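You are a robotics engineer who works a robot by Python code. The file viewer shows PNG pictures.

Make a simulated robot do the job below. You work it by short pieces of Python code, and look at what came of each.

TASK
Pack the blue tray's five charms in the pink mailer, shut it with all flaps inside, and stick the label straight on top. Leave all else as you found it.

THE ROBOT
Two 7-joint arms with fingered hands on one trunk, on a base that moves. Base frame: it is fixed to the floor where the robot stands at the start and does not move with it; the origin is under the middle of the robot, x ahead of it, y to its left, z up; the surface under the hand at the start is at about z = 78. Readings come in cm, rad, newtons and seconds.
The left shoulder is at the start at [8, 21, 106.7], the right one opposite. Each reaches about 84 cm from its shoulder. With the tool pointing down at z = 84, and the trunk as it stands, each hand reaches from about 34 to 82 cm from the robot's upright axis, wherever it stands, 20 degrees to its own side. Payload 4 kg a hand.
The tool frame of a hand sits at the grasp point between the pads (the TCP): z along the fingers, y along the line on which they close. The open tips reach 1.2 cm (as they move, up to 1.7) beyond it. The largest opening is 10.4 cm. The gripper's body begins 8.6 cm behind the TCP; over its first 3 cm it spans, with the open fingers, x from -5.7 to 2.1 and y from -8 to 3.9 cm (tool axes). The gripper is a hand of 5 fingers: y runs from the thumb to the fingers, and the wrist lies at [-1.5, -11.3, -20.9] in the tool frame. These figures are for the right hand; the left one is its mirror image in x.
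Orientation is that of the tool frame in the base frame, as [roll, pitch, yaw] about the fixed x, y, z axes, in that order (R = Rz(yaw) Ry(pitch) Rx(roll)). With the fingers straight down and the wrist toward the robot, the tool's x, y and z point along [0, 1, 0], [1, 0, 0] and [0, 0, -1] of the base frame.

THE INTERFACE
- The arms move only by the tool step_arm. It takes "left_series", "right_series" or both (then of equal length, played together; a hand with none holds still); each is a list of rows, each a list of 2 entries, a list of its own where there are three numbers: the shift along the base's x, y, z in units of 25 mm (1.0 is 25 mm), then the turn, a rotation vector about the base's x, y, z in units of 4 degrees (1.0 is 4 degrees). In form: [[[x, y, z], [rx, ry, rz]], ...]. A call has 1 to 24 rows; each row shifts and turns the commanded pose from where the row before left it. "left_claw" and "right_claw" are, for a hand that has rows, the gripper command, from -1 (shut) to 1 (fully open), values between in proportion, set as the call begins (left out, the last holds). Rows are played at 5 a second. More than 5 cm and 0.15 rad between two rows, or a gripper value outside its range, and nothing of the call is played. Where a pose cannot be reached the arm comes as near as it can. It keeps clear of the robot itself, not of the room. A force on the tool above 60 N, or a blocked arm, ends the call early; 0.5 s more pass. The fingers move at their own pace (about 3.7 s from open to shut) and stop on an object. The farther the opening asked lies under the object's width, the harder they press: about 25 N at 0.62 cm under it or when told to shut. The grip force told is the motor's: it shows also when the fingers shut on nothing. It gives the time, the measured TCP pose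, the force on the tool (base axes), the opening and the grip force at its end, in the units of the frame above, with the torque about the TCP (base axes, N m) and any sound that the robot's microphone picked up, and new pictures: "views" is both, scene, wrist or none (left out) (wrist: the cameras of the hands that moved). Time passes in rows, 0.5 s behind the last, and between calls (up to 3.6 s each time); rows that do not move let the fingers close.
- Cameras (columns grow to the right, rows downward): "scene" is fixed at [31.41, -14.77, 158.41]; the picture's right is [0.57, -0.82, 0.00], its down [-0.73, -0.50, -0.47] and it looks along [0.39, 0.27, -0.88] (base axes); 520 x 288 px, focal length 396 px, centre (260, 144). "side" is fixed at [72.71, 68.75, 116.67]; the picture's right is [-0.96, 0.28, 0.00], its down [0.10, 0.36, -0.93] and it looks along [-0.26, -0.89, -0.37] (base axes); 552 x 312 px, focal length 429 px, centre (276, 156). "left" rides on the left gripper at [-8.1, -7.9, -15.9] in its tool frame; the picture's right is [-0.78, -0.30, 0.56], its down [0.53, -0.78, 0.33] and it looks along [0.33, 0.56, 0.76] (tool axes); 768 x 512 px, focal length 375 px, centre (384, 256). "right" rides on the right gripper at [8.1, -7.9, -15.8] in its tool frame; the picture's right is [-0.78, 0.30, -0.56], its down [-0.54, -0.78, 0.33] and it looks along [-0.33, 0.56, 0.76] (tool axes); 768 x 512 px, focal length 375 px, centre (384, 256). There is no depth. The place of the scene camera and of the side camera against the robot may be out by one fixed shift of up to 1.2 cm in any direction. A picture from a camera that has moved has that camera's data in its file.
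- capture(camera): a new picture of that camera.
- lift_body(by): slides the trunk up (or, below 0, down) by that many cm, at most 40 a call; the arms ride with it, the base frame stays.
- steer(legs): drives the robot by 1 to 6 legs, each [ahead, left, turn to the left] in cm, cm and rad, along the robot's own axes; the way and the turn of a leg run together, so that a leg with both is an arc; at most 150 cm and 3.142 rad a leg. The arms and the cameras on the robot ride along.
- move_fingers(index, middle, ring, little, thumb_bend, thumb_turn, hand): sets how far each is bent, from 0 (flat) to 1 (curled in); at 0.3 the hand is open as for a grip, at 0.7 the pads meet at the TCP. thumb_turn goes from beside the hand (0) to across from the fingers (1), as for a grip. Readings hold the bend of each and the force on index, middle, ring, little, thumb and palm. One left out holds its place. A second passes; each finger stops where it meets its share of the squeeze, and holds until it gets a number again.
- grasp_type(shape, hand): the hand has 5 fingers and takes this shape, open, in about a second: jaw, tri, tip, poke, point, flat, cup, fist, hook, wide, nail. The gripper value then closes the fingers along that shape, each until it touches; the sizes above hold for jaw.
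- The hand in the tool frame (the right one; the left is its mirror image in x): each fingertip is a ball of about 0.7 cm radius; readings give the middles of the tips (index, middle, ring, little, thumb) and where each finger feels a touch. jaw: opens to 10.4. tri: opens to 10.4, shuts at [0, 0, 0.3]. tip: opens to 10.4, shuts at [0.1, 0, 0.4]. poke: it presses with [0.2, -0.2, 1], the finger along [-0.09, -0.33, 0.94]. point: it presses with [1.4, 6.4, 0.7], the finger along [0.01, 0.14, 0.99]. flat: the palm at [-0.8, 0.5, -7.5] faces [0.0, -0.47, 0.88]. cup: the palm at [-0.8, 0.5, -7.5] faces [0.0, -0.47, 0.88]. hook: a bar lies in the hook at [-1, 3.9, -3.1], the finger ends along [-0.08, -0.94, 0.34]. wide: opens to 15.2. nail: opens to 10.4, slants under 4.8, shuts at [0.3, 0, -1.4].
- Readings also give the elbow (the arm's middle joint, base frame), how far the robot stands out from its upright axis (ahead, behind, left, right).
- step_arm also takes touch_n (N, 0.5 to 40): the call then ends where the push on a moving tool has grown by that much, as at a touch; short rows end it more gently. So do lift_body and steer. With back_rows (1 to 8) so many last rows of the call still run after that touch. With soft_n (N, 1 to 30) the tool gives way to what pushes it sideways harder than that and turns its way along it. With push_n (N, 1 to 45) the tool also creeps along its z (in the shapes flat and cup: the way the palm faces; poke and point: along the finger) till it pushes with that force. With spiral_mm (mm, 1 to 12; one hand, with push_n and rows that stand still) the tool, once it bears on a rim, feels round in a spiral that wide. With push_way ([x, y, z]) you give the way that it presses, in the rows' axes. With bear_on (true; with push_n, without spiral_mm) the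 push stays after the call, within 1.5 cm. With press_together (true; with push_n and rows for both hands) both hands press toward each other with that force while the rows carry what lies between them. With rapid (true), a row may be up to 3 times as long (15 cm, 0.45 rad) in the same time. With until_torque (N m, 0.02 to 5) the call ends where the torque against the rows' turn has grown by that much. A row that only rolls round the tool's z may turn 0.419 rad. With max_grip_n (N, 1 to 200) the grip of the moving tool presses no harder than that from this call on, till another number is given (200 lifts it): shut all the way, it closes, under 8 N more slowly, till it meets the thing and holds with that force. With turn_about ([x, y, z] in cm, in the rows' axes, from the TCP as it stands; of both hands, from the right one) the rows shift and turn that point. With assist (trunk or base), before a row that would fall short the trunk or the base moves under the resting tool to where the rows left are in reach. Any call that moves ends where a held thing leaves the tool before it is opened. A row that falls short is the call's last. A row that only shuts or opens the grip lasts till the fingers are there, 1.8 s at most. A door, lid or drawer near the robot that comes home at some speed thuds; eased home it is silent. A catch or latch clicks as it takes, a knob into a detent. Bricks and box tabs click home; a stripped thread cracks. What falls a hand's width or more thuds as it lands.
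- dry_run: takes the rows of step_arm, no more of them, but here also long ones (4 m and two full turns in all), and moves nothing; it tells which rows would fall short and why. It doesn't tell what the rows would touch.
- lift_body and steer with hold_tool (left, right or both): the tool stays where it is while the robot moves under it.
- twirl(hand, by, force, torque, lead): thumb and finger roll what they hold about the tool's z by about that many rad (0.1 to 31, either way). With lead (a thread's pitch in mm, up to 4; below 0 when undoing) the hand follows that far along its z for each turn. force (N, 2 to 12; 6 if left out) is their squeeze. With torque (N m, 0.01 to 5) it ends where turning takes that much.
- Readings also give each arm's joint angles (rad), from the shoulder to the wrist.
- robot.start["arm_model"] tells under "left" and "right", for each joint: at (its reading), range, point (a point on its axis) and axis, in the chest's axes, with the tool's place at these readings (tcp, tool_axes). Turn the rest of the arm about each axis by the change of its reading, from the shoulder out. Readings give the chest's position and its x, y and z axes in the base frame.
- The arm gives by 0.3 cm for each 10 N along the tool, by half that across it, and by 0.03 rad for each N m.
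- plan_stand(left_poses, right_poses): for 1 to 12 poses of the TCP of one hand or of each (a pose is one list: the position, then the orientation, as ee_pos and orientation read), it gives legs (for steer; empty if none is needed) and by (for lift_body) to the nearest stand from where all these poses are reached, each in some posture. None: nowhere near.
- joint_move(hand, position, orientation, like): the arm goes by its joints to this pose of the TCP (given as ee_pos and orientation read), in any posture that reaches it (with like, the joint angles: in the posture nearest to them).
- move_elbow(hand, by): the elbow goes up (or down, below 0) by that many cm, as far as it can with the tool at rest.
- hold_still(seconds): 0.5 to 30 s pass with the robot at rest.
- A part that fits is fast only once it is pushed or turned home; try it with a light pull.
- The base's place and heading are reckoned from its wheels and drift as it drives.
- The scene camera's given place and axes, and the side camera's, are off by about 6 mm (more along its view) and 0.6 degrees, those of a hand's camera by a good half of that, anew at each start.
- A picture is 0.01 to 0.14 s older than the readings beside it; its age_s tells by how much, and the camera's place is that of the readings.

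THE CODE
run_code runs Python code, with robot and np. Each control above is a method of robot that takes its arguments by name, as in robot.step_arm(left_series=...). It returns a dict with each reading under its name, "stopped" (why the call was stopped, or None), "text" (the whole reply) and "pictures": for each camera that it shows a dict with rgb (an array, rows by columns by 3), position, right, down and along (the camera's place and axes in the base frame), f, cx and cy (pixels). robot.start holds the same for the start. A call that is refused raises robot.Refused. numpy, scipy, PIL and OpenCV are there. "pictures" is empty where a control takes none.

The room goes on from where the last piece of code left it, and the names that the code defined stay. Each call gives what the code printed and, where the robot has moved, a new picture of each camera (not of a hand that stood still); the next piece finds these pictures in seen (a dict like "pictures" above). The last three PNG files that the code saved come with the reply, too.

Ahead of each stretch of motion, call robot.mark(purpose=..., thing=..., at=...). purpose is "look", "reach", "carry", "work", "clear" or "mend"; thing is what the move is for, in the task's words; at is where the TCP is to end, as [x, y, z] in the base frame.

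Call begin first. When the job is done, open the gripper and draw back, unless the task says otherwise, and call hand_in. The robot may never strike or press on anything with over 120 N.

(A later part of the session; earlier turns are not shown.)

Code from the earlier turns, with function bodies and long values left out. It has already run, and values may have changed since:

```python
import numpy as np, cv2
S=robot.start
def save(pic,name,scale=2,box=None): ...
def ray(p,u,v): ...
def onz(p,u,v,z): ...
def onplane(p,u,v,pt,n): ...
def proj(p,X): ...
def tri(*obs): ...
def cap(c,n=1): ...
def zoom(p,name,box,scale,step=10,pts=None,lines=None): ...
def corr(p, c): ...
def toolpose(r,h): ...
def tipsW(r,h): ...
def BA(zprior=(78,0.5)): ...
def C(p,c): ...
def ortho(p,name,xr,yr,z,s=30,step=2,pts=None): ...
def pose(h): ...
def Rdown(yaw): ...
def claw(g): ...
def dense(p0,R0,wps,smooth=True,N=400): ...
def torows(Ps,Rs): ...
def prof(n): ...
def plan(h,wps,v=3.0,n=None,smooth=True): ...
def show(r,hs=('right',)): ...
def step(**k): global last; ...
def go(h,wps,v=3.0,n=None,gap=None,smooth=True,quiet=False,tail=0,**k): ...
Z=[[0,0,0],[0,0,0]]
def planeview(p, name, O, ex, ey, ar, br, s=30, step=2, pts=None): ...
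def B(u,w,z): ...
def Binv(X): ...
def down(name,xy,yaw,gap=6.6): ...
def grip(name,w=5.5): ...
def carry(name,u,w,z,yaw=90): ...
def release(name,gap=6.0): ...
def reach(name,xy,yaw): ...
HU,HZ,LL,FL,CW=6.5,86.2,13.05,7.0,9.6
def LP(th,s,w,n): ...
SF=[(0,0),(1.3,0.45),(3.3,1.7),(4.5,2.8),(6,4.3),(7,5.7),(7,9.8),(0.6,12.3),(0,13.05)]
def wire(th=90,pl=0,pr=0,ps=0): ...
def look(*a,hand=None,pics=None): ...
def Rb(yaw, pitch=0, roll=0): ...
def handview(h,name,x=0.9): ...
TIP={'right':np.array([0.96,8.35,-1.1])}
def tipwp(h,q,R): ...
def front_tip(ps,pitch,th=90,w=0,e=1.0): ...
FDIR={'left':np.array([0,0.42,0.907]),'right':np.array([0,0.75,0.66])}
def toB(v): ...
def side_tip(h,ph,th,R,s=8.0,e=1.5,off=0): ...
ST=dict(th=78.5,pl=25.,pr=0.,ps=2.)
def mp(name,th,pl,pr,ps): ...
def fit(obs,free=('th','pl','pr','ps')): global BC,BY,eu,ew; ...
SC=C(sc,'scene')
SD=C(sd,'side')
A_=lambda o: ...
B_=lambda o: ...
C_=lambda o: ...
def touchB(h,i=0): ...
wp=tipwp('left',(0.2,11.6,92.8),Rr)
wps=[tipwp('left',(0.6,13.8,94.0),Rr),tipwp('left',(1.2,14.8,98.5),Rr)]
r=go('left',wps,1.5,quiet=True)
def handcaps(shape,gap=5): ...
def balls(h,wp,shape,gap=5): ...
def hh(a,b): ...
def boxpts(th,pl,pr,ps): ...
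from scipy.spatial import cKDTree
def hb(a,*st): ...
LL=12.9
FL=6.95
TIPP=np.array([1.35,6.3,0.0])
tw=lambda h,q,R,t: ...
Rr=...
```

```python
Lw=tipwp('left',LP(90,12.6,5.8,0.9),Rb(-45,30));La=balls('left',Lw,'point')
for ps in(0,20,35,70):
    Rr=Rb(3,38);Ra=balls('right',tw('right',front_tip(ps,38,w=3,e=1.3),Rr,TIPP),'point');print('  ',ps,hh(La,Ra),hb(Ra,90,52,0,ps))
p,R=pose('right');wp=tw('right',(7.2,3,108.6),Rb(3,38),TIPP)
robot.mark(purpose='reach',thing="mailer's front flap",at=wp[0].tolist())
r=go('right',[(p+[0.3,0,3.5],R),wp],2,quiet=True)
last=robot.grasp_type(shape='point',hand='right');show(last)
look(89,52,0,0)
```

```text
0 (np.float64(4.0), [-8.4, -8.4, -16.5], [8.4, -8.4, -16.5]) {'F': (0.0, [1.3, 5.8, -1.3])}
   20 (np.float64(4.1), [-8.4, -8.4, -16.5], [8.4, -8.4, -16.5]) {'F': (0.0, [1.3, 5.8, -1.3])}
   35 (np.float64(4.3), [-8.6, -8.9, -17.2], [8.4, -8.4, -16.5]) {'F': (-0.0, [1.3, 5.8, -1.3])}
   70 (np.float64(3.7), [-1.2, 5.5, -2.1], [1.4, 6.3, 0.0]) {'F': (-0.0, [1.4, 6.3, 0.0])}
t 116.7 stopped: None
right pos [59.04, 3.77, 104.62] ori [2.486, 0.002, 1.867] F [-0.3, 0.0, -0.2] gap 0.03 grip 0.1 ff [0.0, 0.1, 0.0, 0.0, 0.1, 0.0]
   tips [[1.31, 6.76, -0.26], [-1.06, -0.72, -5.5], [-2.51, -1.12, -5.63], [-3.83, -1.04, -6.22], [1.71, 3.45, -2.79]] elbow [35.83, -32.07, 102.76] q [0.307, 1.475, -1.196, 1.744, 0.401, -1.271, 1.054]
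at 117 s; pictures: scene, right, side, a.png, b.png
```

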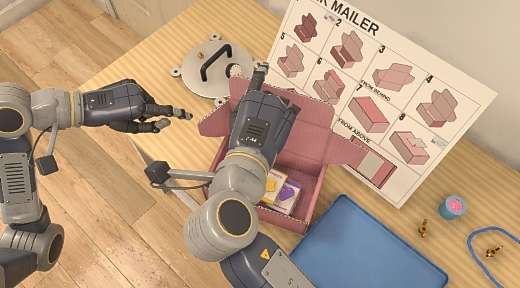

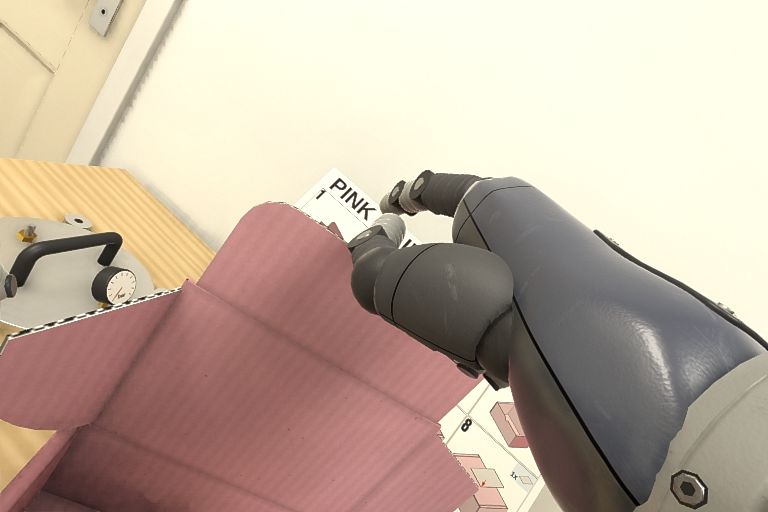

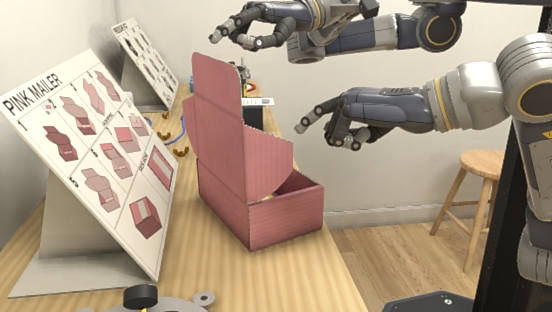

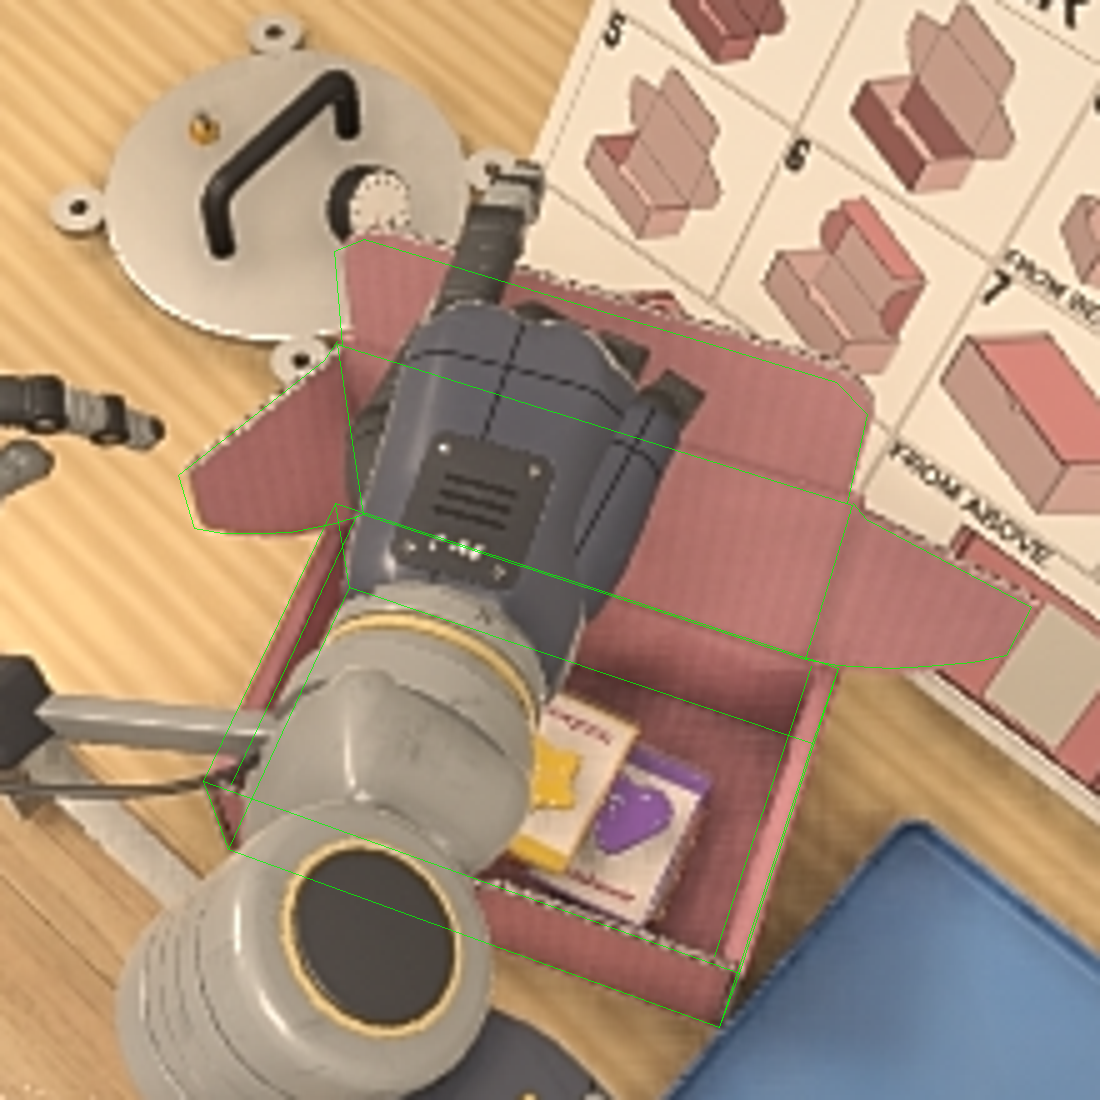

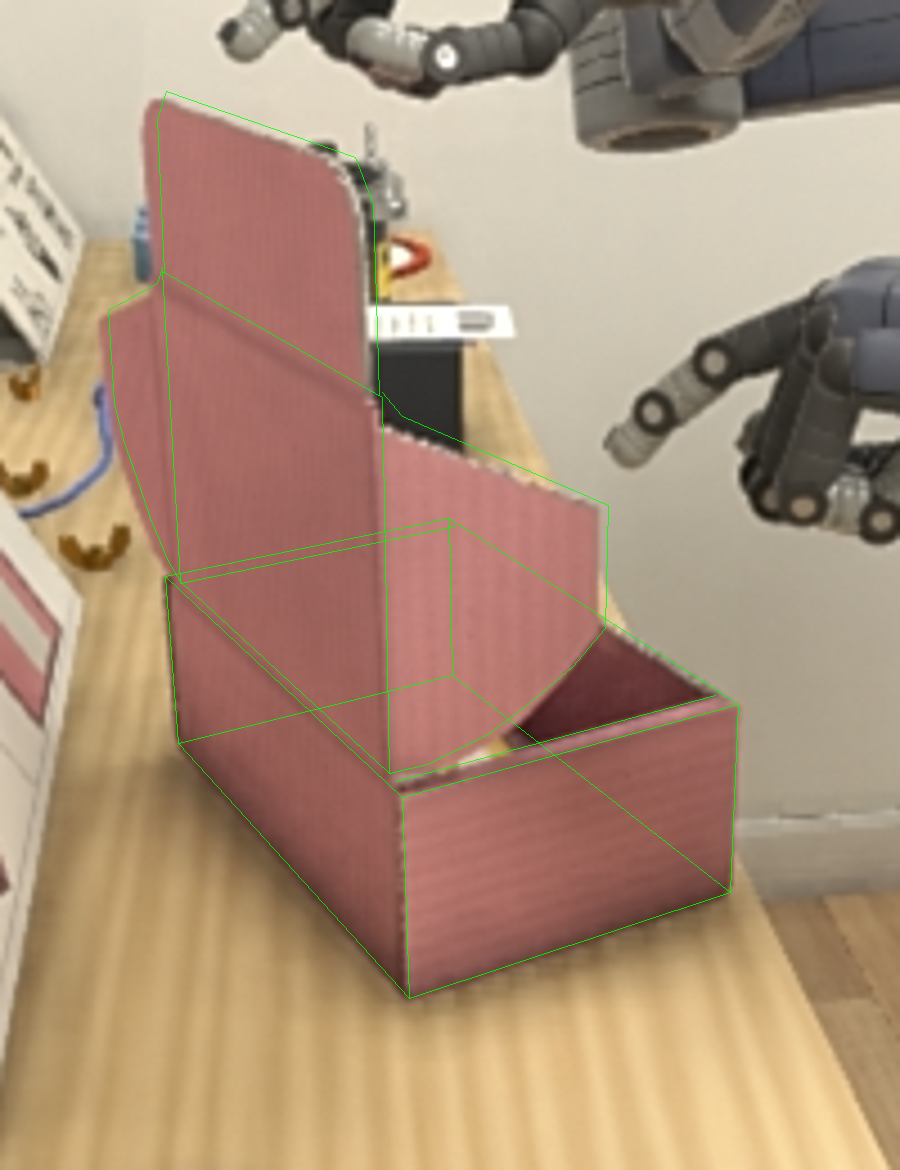

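```python
TIP['right']=TIPP.copy();FDIR['right']=np.array([0,0.39,0.92]);FDIR['left']=np.array([0,0.39,0.92])
def go2(lw,rw,v=3,n=None,tail=0,quiet=False,**k):
    n=n or max(len(plan('left',lw,v)),len(plan('right',rw,v)))
    a=plan('left',lw,v,n)+[Z]*tail;b=plan('right',rw,v,n)+[Z]*tail
    for i in range(0,len(a),24):
        r=step(left_series=a[i:i+24],right_series=b[i:i+24],**k)
        if r['stopped']: break
    if not quiet or r['stopped']: brief()
    return r
def brief():
    r=last;print('t',r['t'],'stopped',r['stopped'])
    for h in('left','right'):
        T=Binv(tipsW(r,h));print(h,'idx',T[0],'thumb',T[4],'F',toB(r.get(h+'_mean force',r[h+'_wrist_force'])),'ff',r[h+'_finger forces'],'tip',r[h+'_fingertips'][0],'touch',[(i,touchB(h,i)) for i in range(5) if touchB(h,i) is not None],'elbow',r[h+'_elbow'])
    for l in r['text'].split('\n'):
        k=l.split(':')[0]
        if k not in S and 'touch' not in k and 'mean' not in k and 'allow' not in k: print('  >',l)
Lw=tipwp('left',LP(90.5,12.5,5.8,0.85),Rb(-45,30));Rr=Rb(3,38)
robot.mark(purpose='reach',thing="mailer's front flap",at=Lw[0].tolist())
r=go2([tipwp('left',(2.8,9.5,99.3),Rb(-47,30)),Lw],[tipwp('right',front_tip(0,38,th=90.5,w=3,e=1.4)+[0,0,1],Rr),tipwp('right',front_tip(0,38,th=90.5,w=3,e=1.4),Rr)],2)
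arc=[tipwp('right',front_tip(ps,38,th=90.5,w=3,e=1.4)-[0,0,0.15],Rr) for ps in(12,24,36)]
robot.mark(purpose='work',thing="mailer's front flap",at=arc[-1][0].tolist())
if not r['stopped']: r=go('right',arc,0.9,tail=2,quiet=True);brief()
look(90,52,0,36)
```

```text
t 118.8 stopped None
left idx [ 5.84  5.6  98.54] thumb [ 2.6   8.24 99.34] F [-0.46  0.22 -0.2 ] ff [0.1, 0.1, 0.0, 0.0, 0.0, 0.1] tip [-1.37, 6.24, 0.03] touch [] elbow [24.54, 29.22, 83.09]
right idx [  8.2    3.15 106.12] thumb [  3.92   3.21 106.2 ] F [ 0.19 -0.46 -0.9 ] ff [0.2, 0.0, 0.0, 0.0, 0.0, 0.1] tip [1.39, 6.28, 0.0] touch [] elbow [35.9, -31.94, 102.01]
t 121.3 stopped None
left idx [ 5.66  5.57 98.66] thumb [ 2.44  8.22 99.46] F [-3.37  0.05 -1.07] ff [3.4, 0.0, 0.0, 0.0, 0.1, 0.0] tip [-1.37, 6.24, 0.03] touch [(0, array([ 6.35,  5.27, 98.62]))] elbow [24.58, 29.25, 82.96]
right idx [  4.05   3.08 105.04] thumb [ -0.18   3.11 105.01] F [1.84 0.31 4.3 ] ff [4.8, 0.0, 0.0, 0.0, 0.0, 0.1] tip [1.44, 6.3, -0.1] touch [(0, array([  3.17,   2.96, 105.28]))] elbow [34.81, -33.23, 100.52]
at 121 s; pictures: scene, right, left, side, a.png, b.png
```

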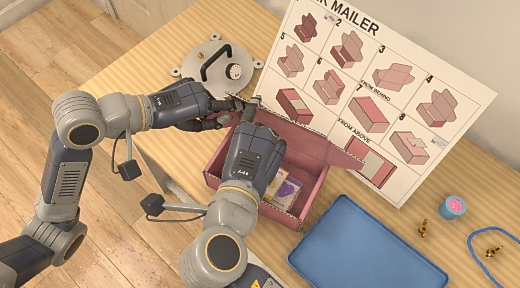

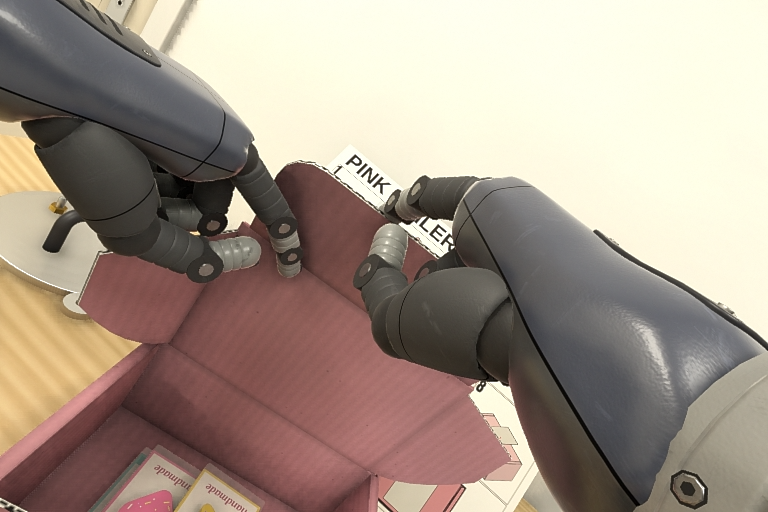

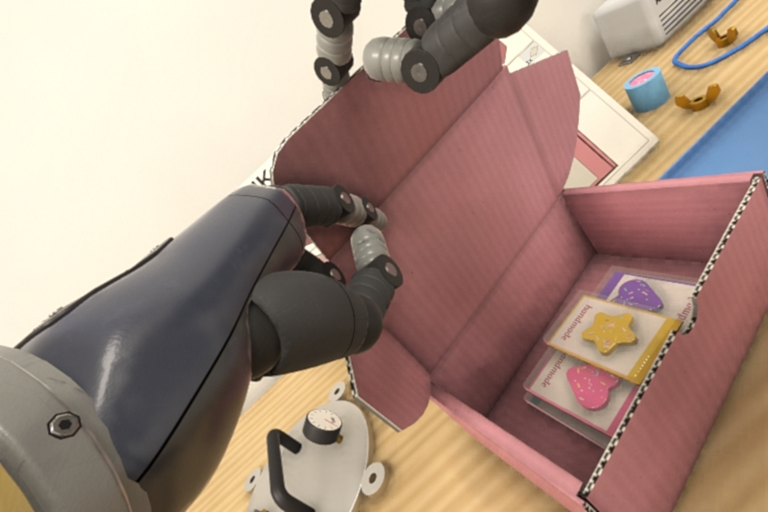

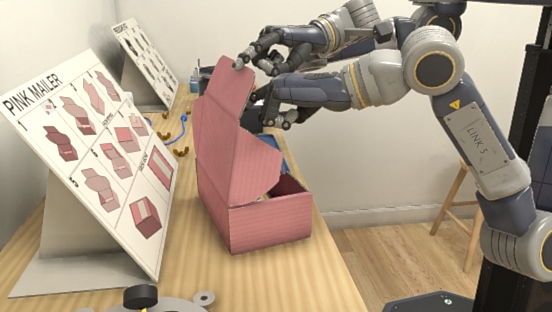

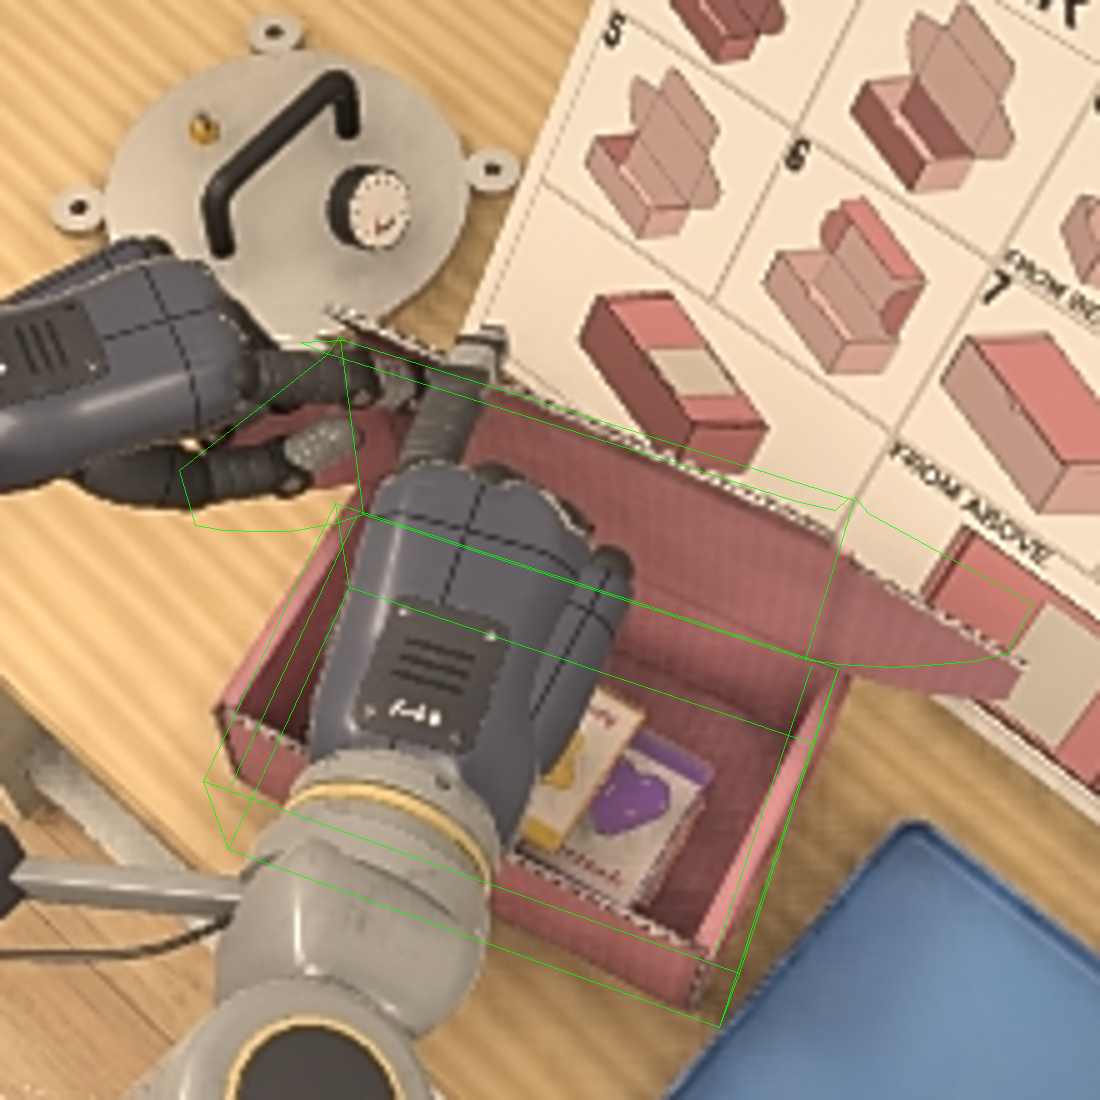

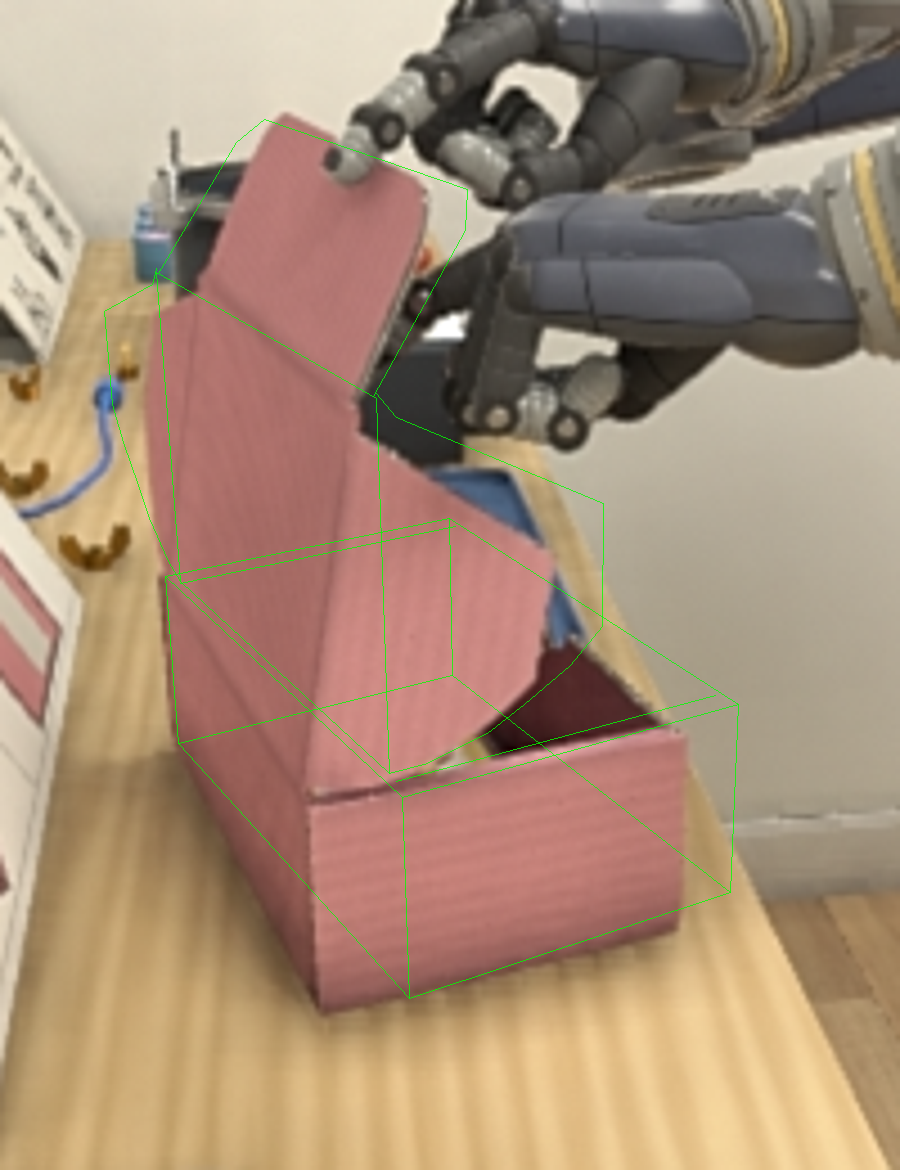

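```python
fit([(SC,A_(dict(FRB=(695,1008),FRT=(708,958),BRT=(852,678),FLT=(215,706),FLB=(236,778),ftR=(1025,664),fbR=(1008,698)))),
(SD,B_(dict(BLB=(320,1015),BLT=(307,803),FLB=(678,931),FLT=(686,735),BRT=(160,578),BRB=(175,745),lidL=(357,400),lidR=(203,275),ftR=(152,315),ftL=(555,553),fbL=(537,678),ffL=(422,190),ffR=(277,120)))),
(C(seen['left'],'left'),dict(FRT=(764,173),BRT=(562,189),lidR=(500,65),ftR=(568,51),ftL=(355,394),fbL=(398,431)))])
brief();print(LP(ST['th'],12.5,5.3,0),LP(ST['th'],LL+FL*np.cos(np.radians(ST['ps'])),3,FL*np.sin(np.radians(ST['ps']))))
```

```text
BC [58.48  2.56  0.  ] BY 6.3 {'th': 80.2, 'pl': 51.1, 'pr': -0.1, 'ps': 16.3} rms 0.15 max 0.35
t 121.3 stopped None
left idx [ 3.37  5.8  98.66] thumb [-0.18  8.   99.46] F [-3.34 -0.39 -1.07] ff [3.4, 0.0, 0.0, 0.0, 0.1, 0.0] tip [-1.37, 6.24, 0.03] touch [(0, array([ 4.09,  5.59, 98.62]))] elbow [24.58, 29.25, 82.96]
right idx [  2.1    3.11 105.04] thumb [ -2.1    2.58 105.01] F [1.78 0.55 4.3 ] ff [4.8, 0.0, 0.0, 0.0, 0.0, 0.1] tip [1.44, 6.3, -0.1] touch [(0, array([  1.25,   2.88, 105.28]))] elbow [34.81, -33.23, 100.52]
[ 4.38  5.3  98.52] [  1.25   3.   105.15]
at 121 s; pictures: none, as the robot has not moved
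```

```python
th=86
lw=[tipwp('left',LP(th,11.2,5.8,0.85),Rb(-40,33))]
rw=[tipwp('right',front_tip(ps,pt,th=t_,w=3.1,e=1.1)-[0,0,0.25],Rb(6,pt)) for ps,pt,t_ in((28,46,83),(42,52,th))]
La=balls('left',lw[-1],'point');Ra=balls('right',rw[-1],'point');print(hb(La,th,52,0,42),hb(Ra,th,52,0,42),hh(La,Ra))
print(front_tip(16.3,38,th=80.2,w=3,e=1.1),[Binv(w[0]+w[1].apply(TIPP)) for w in rw])
robot.mark(purpose='work',thing="mailer's front flap",at=rw[-1][0].tolist())
r=go2(lw,rw,n=7,tail=2)
look(th,52,0,42)
```

```text
{'lid': (-0.0, [-1.4, 6.3, 0.0]), 'L': (-0.0, [2.5, 0.2, -3.7]), 'F': (0.5, [-1.2, 4.9, -3.8])} {'F': (-0.2, [1.3, 6.0, -0.8])} (np.float64(3.8), [-8.6, -8.9, -17.2], [8.4, -8.4, -16.5])
[  2.6    3.   105.32] [array([  2.26,   3.1 , 104.8 ]), array([  1.87,   3.1 , 104.13])]
t 123.6 stopped None
left idx [ 4.94  6.07 97.25] thumb [ 1.39  8.27 97.85] F [-2.5   0.45  0.33] ff [2.5, 0.0, 0.0, 0.1, 0.0, 0.1] tip [-1.23, 6.15, 0.05] touch [(0, array([ 5.73,  5.78, 97.2 ]))] elbow [23.14, 28.4, 81.96]
right idx [  1.88   3.34 104.09] thumb [ -2.22   3.17 103.08] F [ 0.92 -0.    4.58] ff [4.2, 0.0, 0.0, 0.0, 0.0, 0.0] tip [1.44, 6.3, -0.1] touch [(0, array([  0.89,   3.22, 104.11]))] elbow [34.44, -32.38, 97.18]
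at 124 s; pictures: scene, right, left, side, a.png, b.png
```

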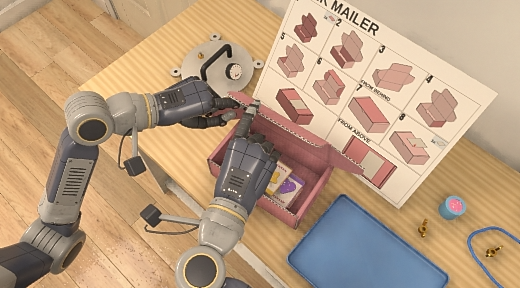

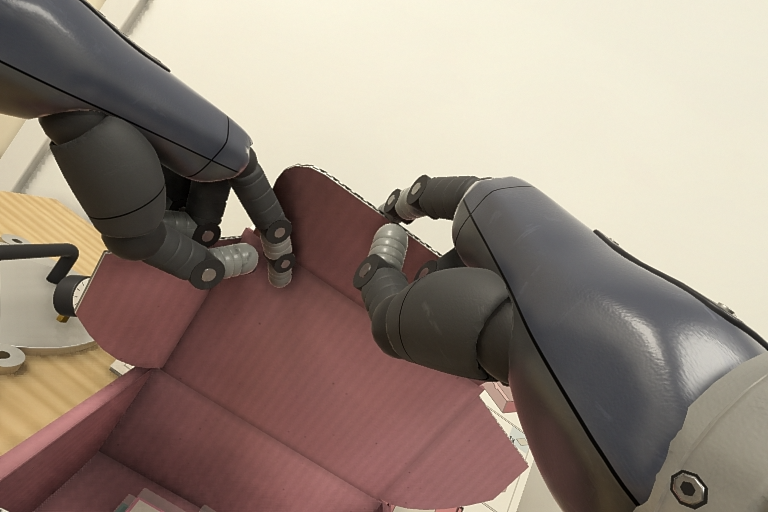

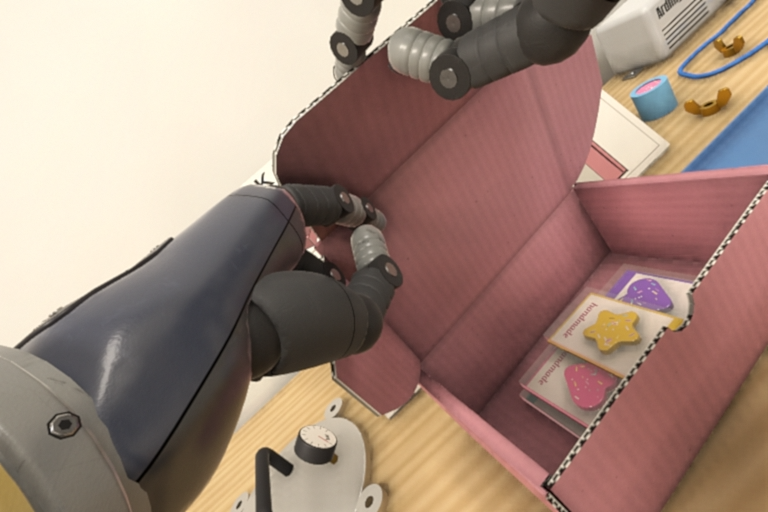

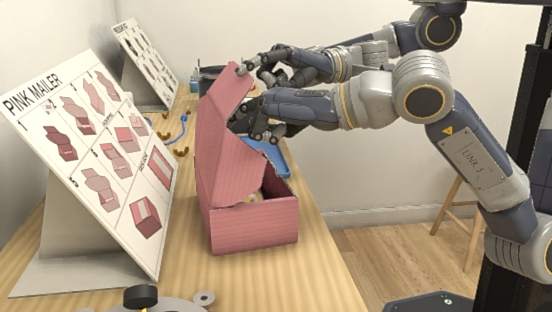

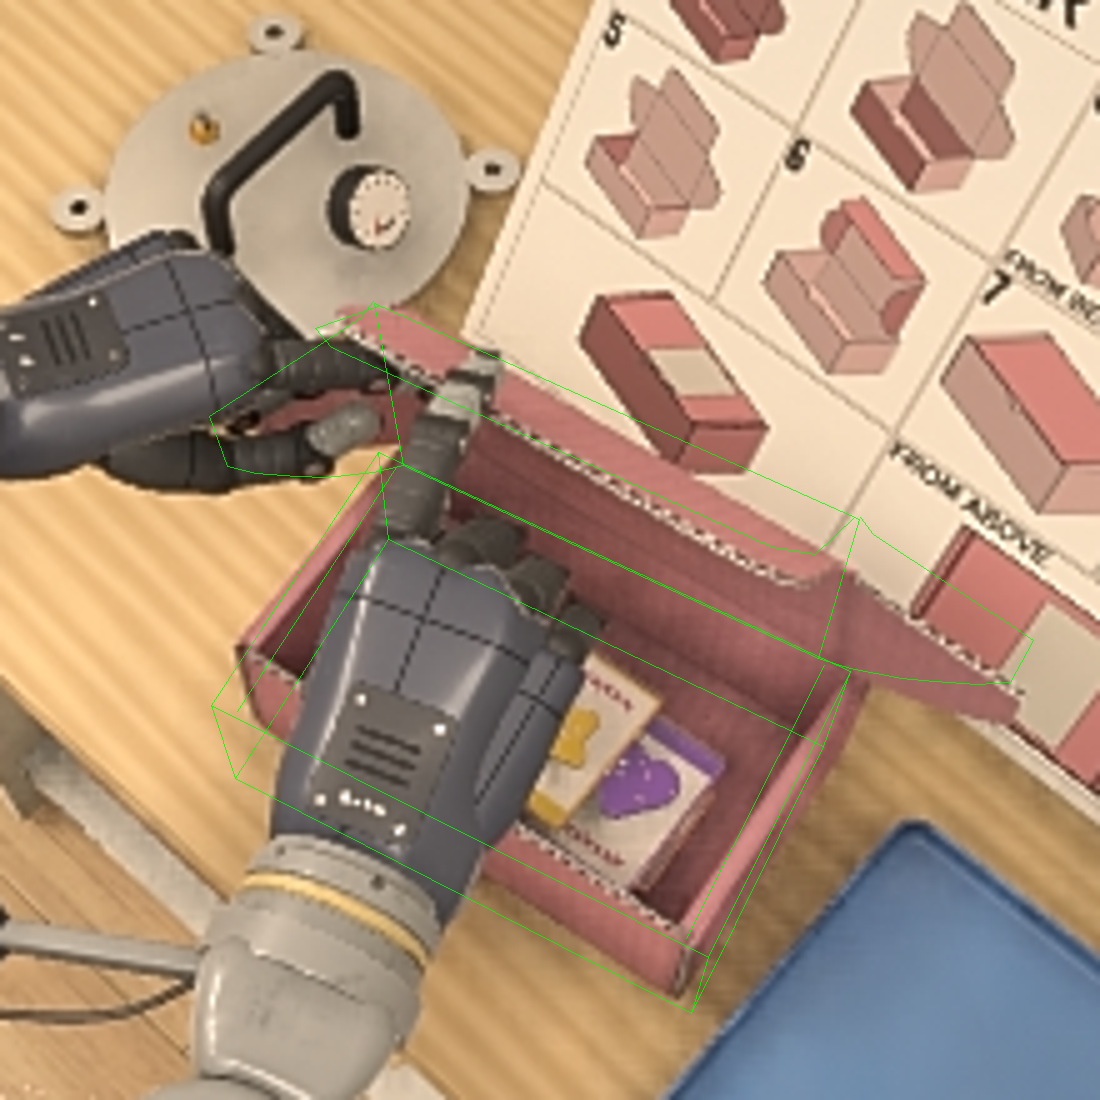

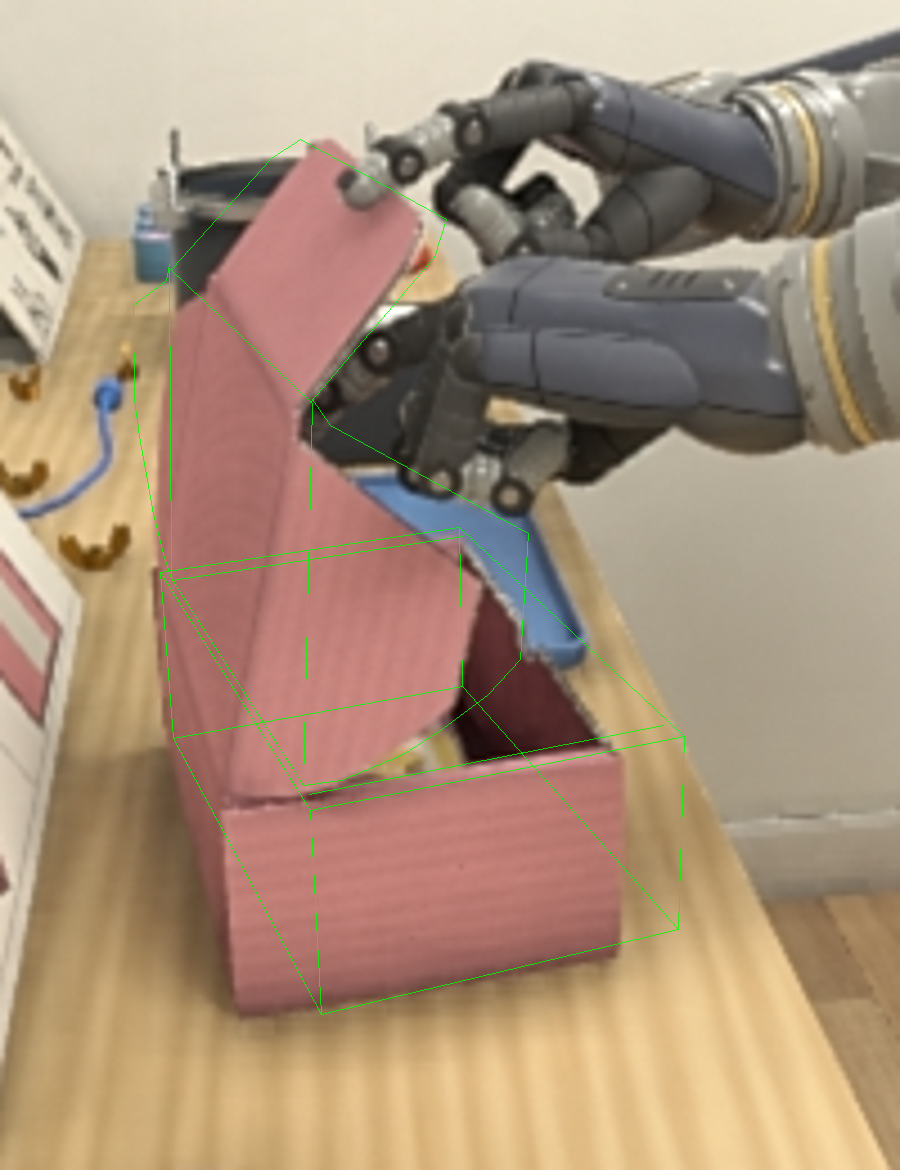

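```python
fit([(SC,A_(dict(FRB=(682,997),FRT=(692,943),BRT=(870,677),FLT=(235,649),FLB=(256,721),ftR=(1022,693),fbR=(1010,720)))),
(SD,B_(dict(BLB=(238,1019),BLT=(221,807),FLB=(616,959),FLT=(623,756),BRT=(153,570),lidL=(297,408),lidR=(212,277),ftR=(180,310),ftL=(481,580),fbL=(456,708),ffL=(419,222),ffR=(318,146)))),
(C(seen['left'],'left'),dict(BRT=(572,184),ftL=(335,378),fbL=(386,417)))])
brief();print(LP(ST['th'],11.2,5.3,0),LP(ST['th'],LL+FL*np.cos(np.radians(ST['ps'])),3,FL*np.sin(np.radians(ST['ps']))))
```

```text
BC [59.95  2.67  0.  ] BY 0.1 {'th': 75.9, 'pl': 52.9, 'pr': -0.2, 'ps': 25.3} rms 0.12 max 0.35
t 123.6 stopped None
left idx [ 2.78  6.46 97.25] thumb [-0.98  8.26 97.85] F [-2.53  0.18  0.33] ff [2.5, 0.0, 0.0, 0.1, 0.0, 0.1] tip [-1.23, 6.15, 0.05] touch [(0, array([ 3.6 ,  6.25, 97.2 ]))] elbow [23.14, 28.4, 81.96]
right idx [  0.04   3.41 104.09] thumb [ -4.02   2.79 103.08] F [0.91 0.1  4.58] ff [4.2, 0.0, 0.0, 0.0, 0.0, 0.0] tip [1.44, 6.3, -0.1] touch [(0, array([ -0.93,   3.18, 104.11]))] elbow [34.44, -32.38, 97.18]
[ 3.78  5.3  97.06] [ -1.04   3.   104.09]
at 124 s; pictures: none, as the robot has not moved
```

```python
lw=[tipwp('left',(1.4,8.8,98.0),Rb(-40,30)),tipwp('left',(0.6,13.5,100.5),Rb(-50,30))]
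rw=[tipwp('right',front_tip(33,54,th=77,w=3.3,e=1.0)-[0,0,0.25],Rb(10,54))]
robot.mark(purpose='work',thing="mailer's front flap",at=rw[-1][0].tolist())
r=go2(lw,rw,n=5)
arc=[tipwp('right',front_tip(ps,54,th=t_,w=3.3,e=1.0)-[0,0,0.2],Rb(8,54)) for ps,t_ in((47,78),(62,79))]
if not r['stopped'] and r['right_finger forces'][0]>2:
    r=go('right',arc,0.9,tail=2,quiet=True);brief()
look(79,52,0,62)
```

```text
t 125.1 stopped None
left idx [  0.75  13.49 100.65] thumb [ -2.26  16.42 101.39] F [ 0.5 -0.3  0.3] ff [0.0, 0.0, 0.0, 0.0, 0.0, 0.1] tip [-1.4, 6.3, 0.0] touch [] elbow [26.9, 33.98, 87.24]
right idx [ -0.51   3.07 103.77] thumb [ -4.53   2.75 102.69] F [ 0.5 -1.4  3.2] ff [3.4, 0.0, 0.1, 0.0, 0.0, 0.1] tip [1.31, 6.19, -0.07] touch [(0, array([ -1.76,   2.95, 103.96]))] elbow [34.05, -31.43, 96.07]
t 126.5 stopped None
left idx [  0.75  13.46 100.64] thumb [ -2.27  16.39 101.39] F [-0.01 -0.78  0.23] ff [0.1, 0.0, 0.0, 0.0, 0.1, 0.1] tip [-1.4, 6.3, 0.0] touch [] elbow [26.9, 33.98, 87.24]
right idx [ -1.62   3.16 101.19] thumb [ -5.61   2.87 100.24] F [-0.17 -0.07  3.98] ff [3.6, 0.0, 0.0, 0.0, 0.0, 0.0] tip [1.41, 6.09, -0.03] touch [(0, array([ -3.84,   2.88, 101.61]))] elbow [34.04, -30.92, 94.82]
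at 127 s; pictures: scene, right, left, side, a.png, b.png
```

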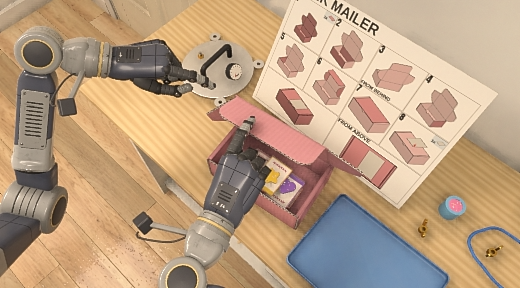

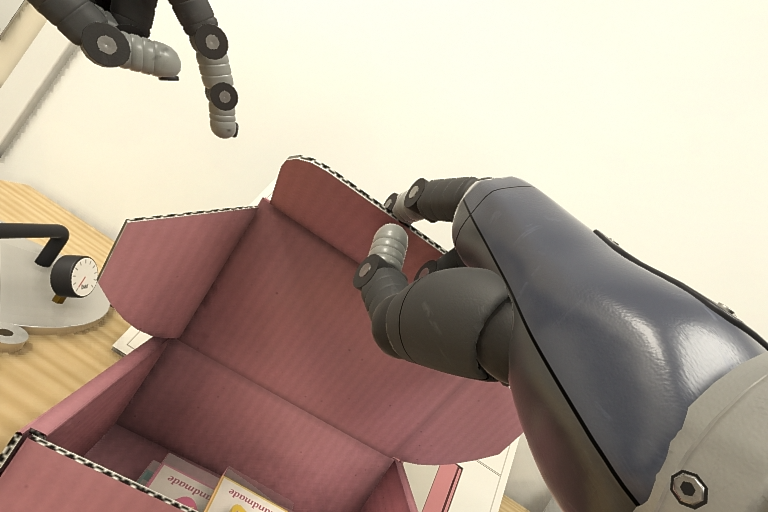

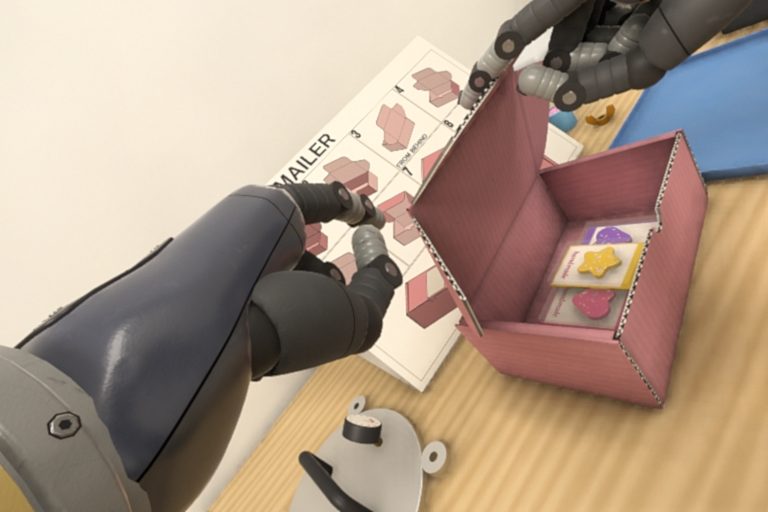

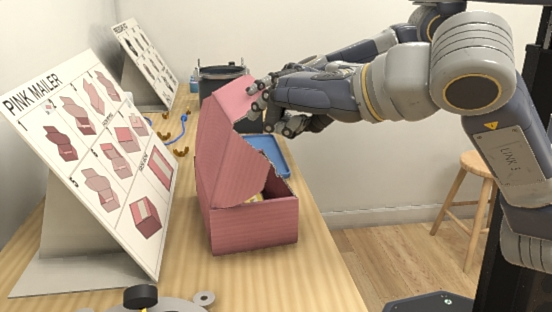

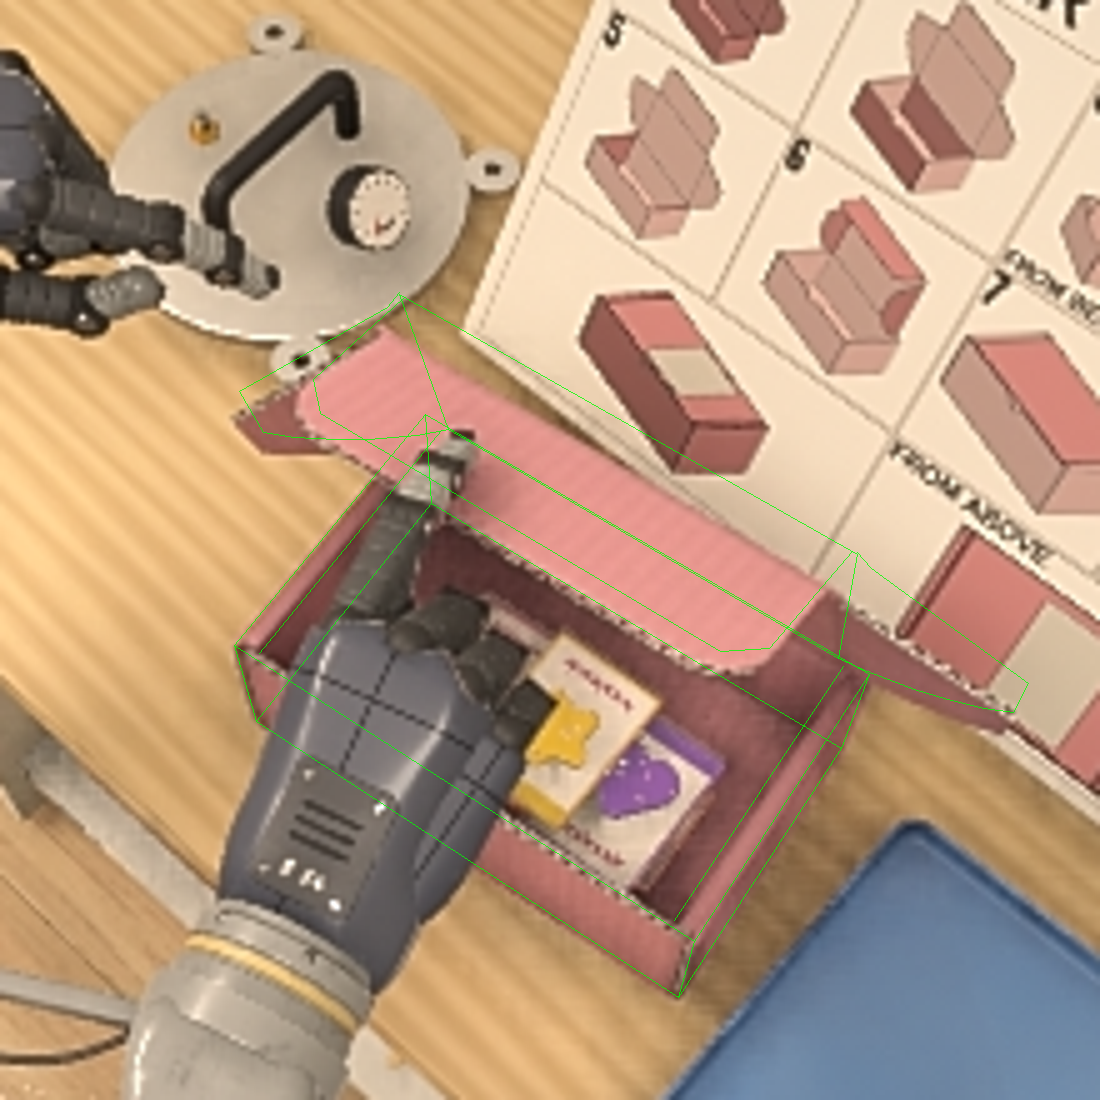

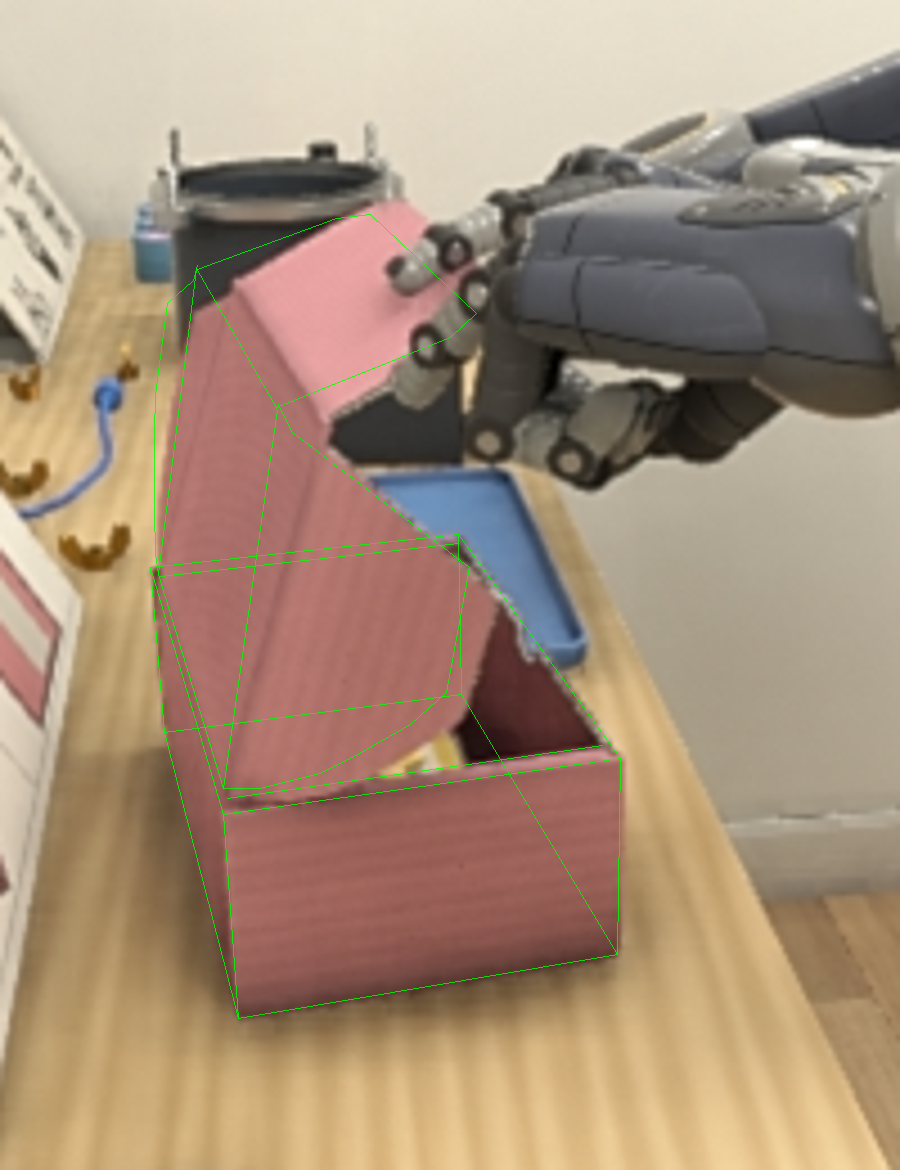

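```python
Rr=Rb(8,54)
wps=[tipwp('right',(-2.0,3.2,100.0),Rr),tipwp('right',(-2.1,3.2,98.7),Rr)]
robot.mark(purpose='work',thing="mailer's front flap",at=wps[-1][0].tolist())
r=go('right',wps,0.9,quiet=True);brief()
wps=[tipwp('right',(-1.0,3.2,102.0),Rr),tipwp('right',(1.2,3.0,105.0),Rb(10,50)),tipwp('right',(0.5,0.5,107.0),Rb(14,46))]
robot.mark(purpose='clear',thing="mailer's front flap",at=wps[-1][0].tolist())
r=go('right',wps,1.8,quiet=True);brief()
look(85,52,0,35)
```

```text
t 128.0 stopped None
left idx [  0.75  13.44 100.64] thumb [ -2.27  16.37 101.39] F [ 0.9 -1.   0.1] ff [0.0, 0.0, 0.0, 0.1, 0.0, 0.0] tip [-1.4, 6.3, 0.0] touch [] elbow [26.9, 33.98, 87.24]
right idx [-2.15  3.32 98.81] thumb [-6.26  3.07 97.52] F [-0.5 -1.3  4. ] ff [4.5, 0.0, 0.0, 0.0, 0.0, 0.0] tip [1.36, 6.42, -0.13] touch [(0, array([-2.11,  3.29, 98.28]))] elbow [33.09, -30.84, 93.43]
t 130.5 stopped None
left idx [  0.78  13.45 100.63] thumb [ -2.24  16.38 101.38] F [-0.1 -0.6 -0.6] ff [0.0, 0.0, 0.0, 0.0, 0.0, 0.0] tip [-1.4, 6.3, 0.0] touch [] elbow [26.9, 33.98, 87.24]
right idx [  0.75   0.5  106.72] thumb [ -3.46  -0.13 106.26] F [-0.5 -0.1 -0.3] ff [0.1, 0.0, 0.1, 0.1, 0.0, 0.1] tip [1.29, 6.26, 0.0] touch [] elbow [33.95, -34.6, 99.5]
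at 130 s; pictures: scene, right, side, a.png, b.png
```

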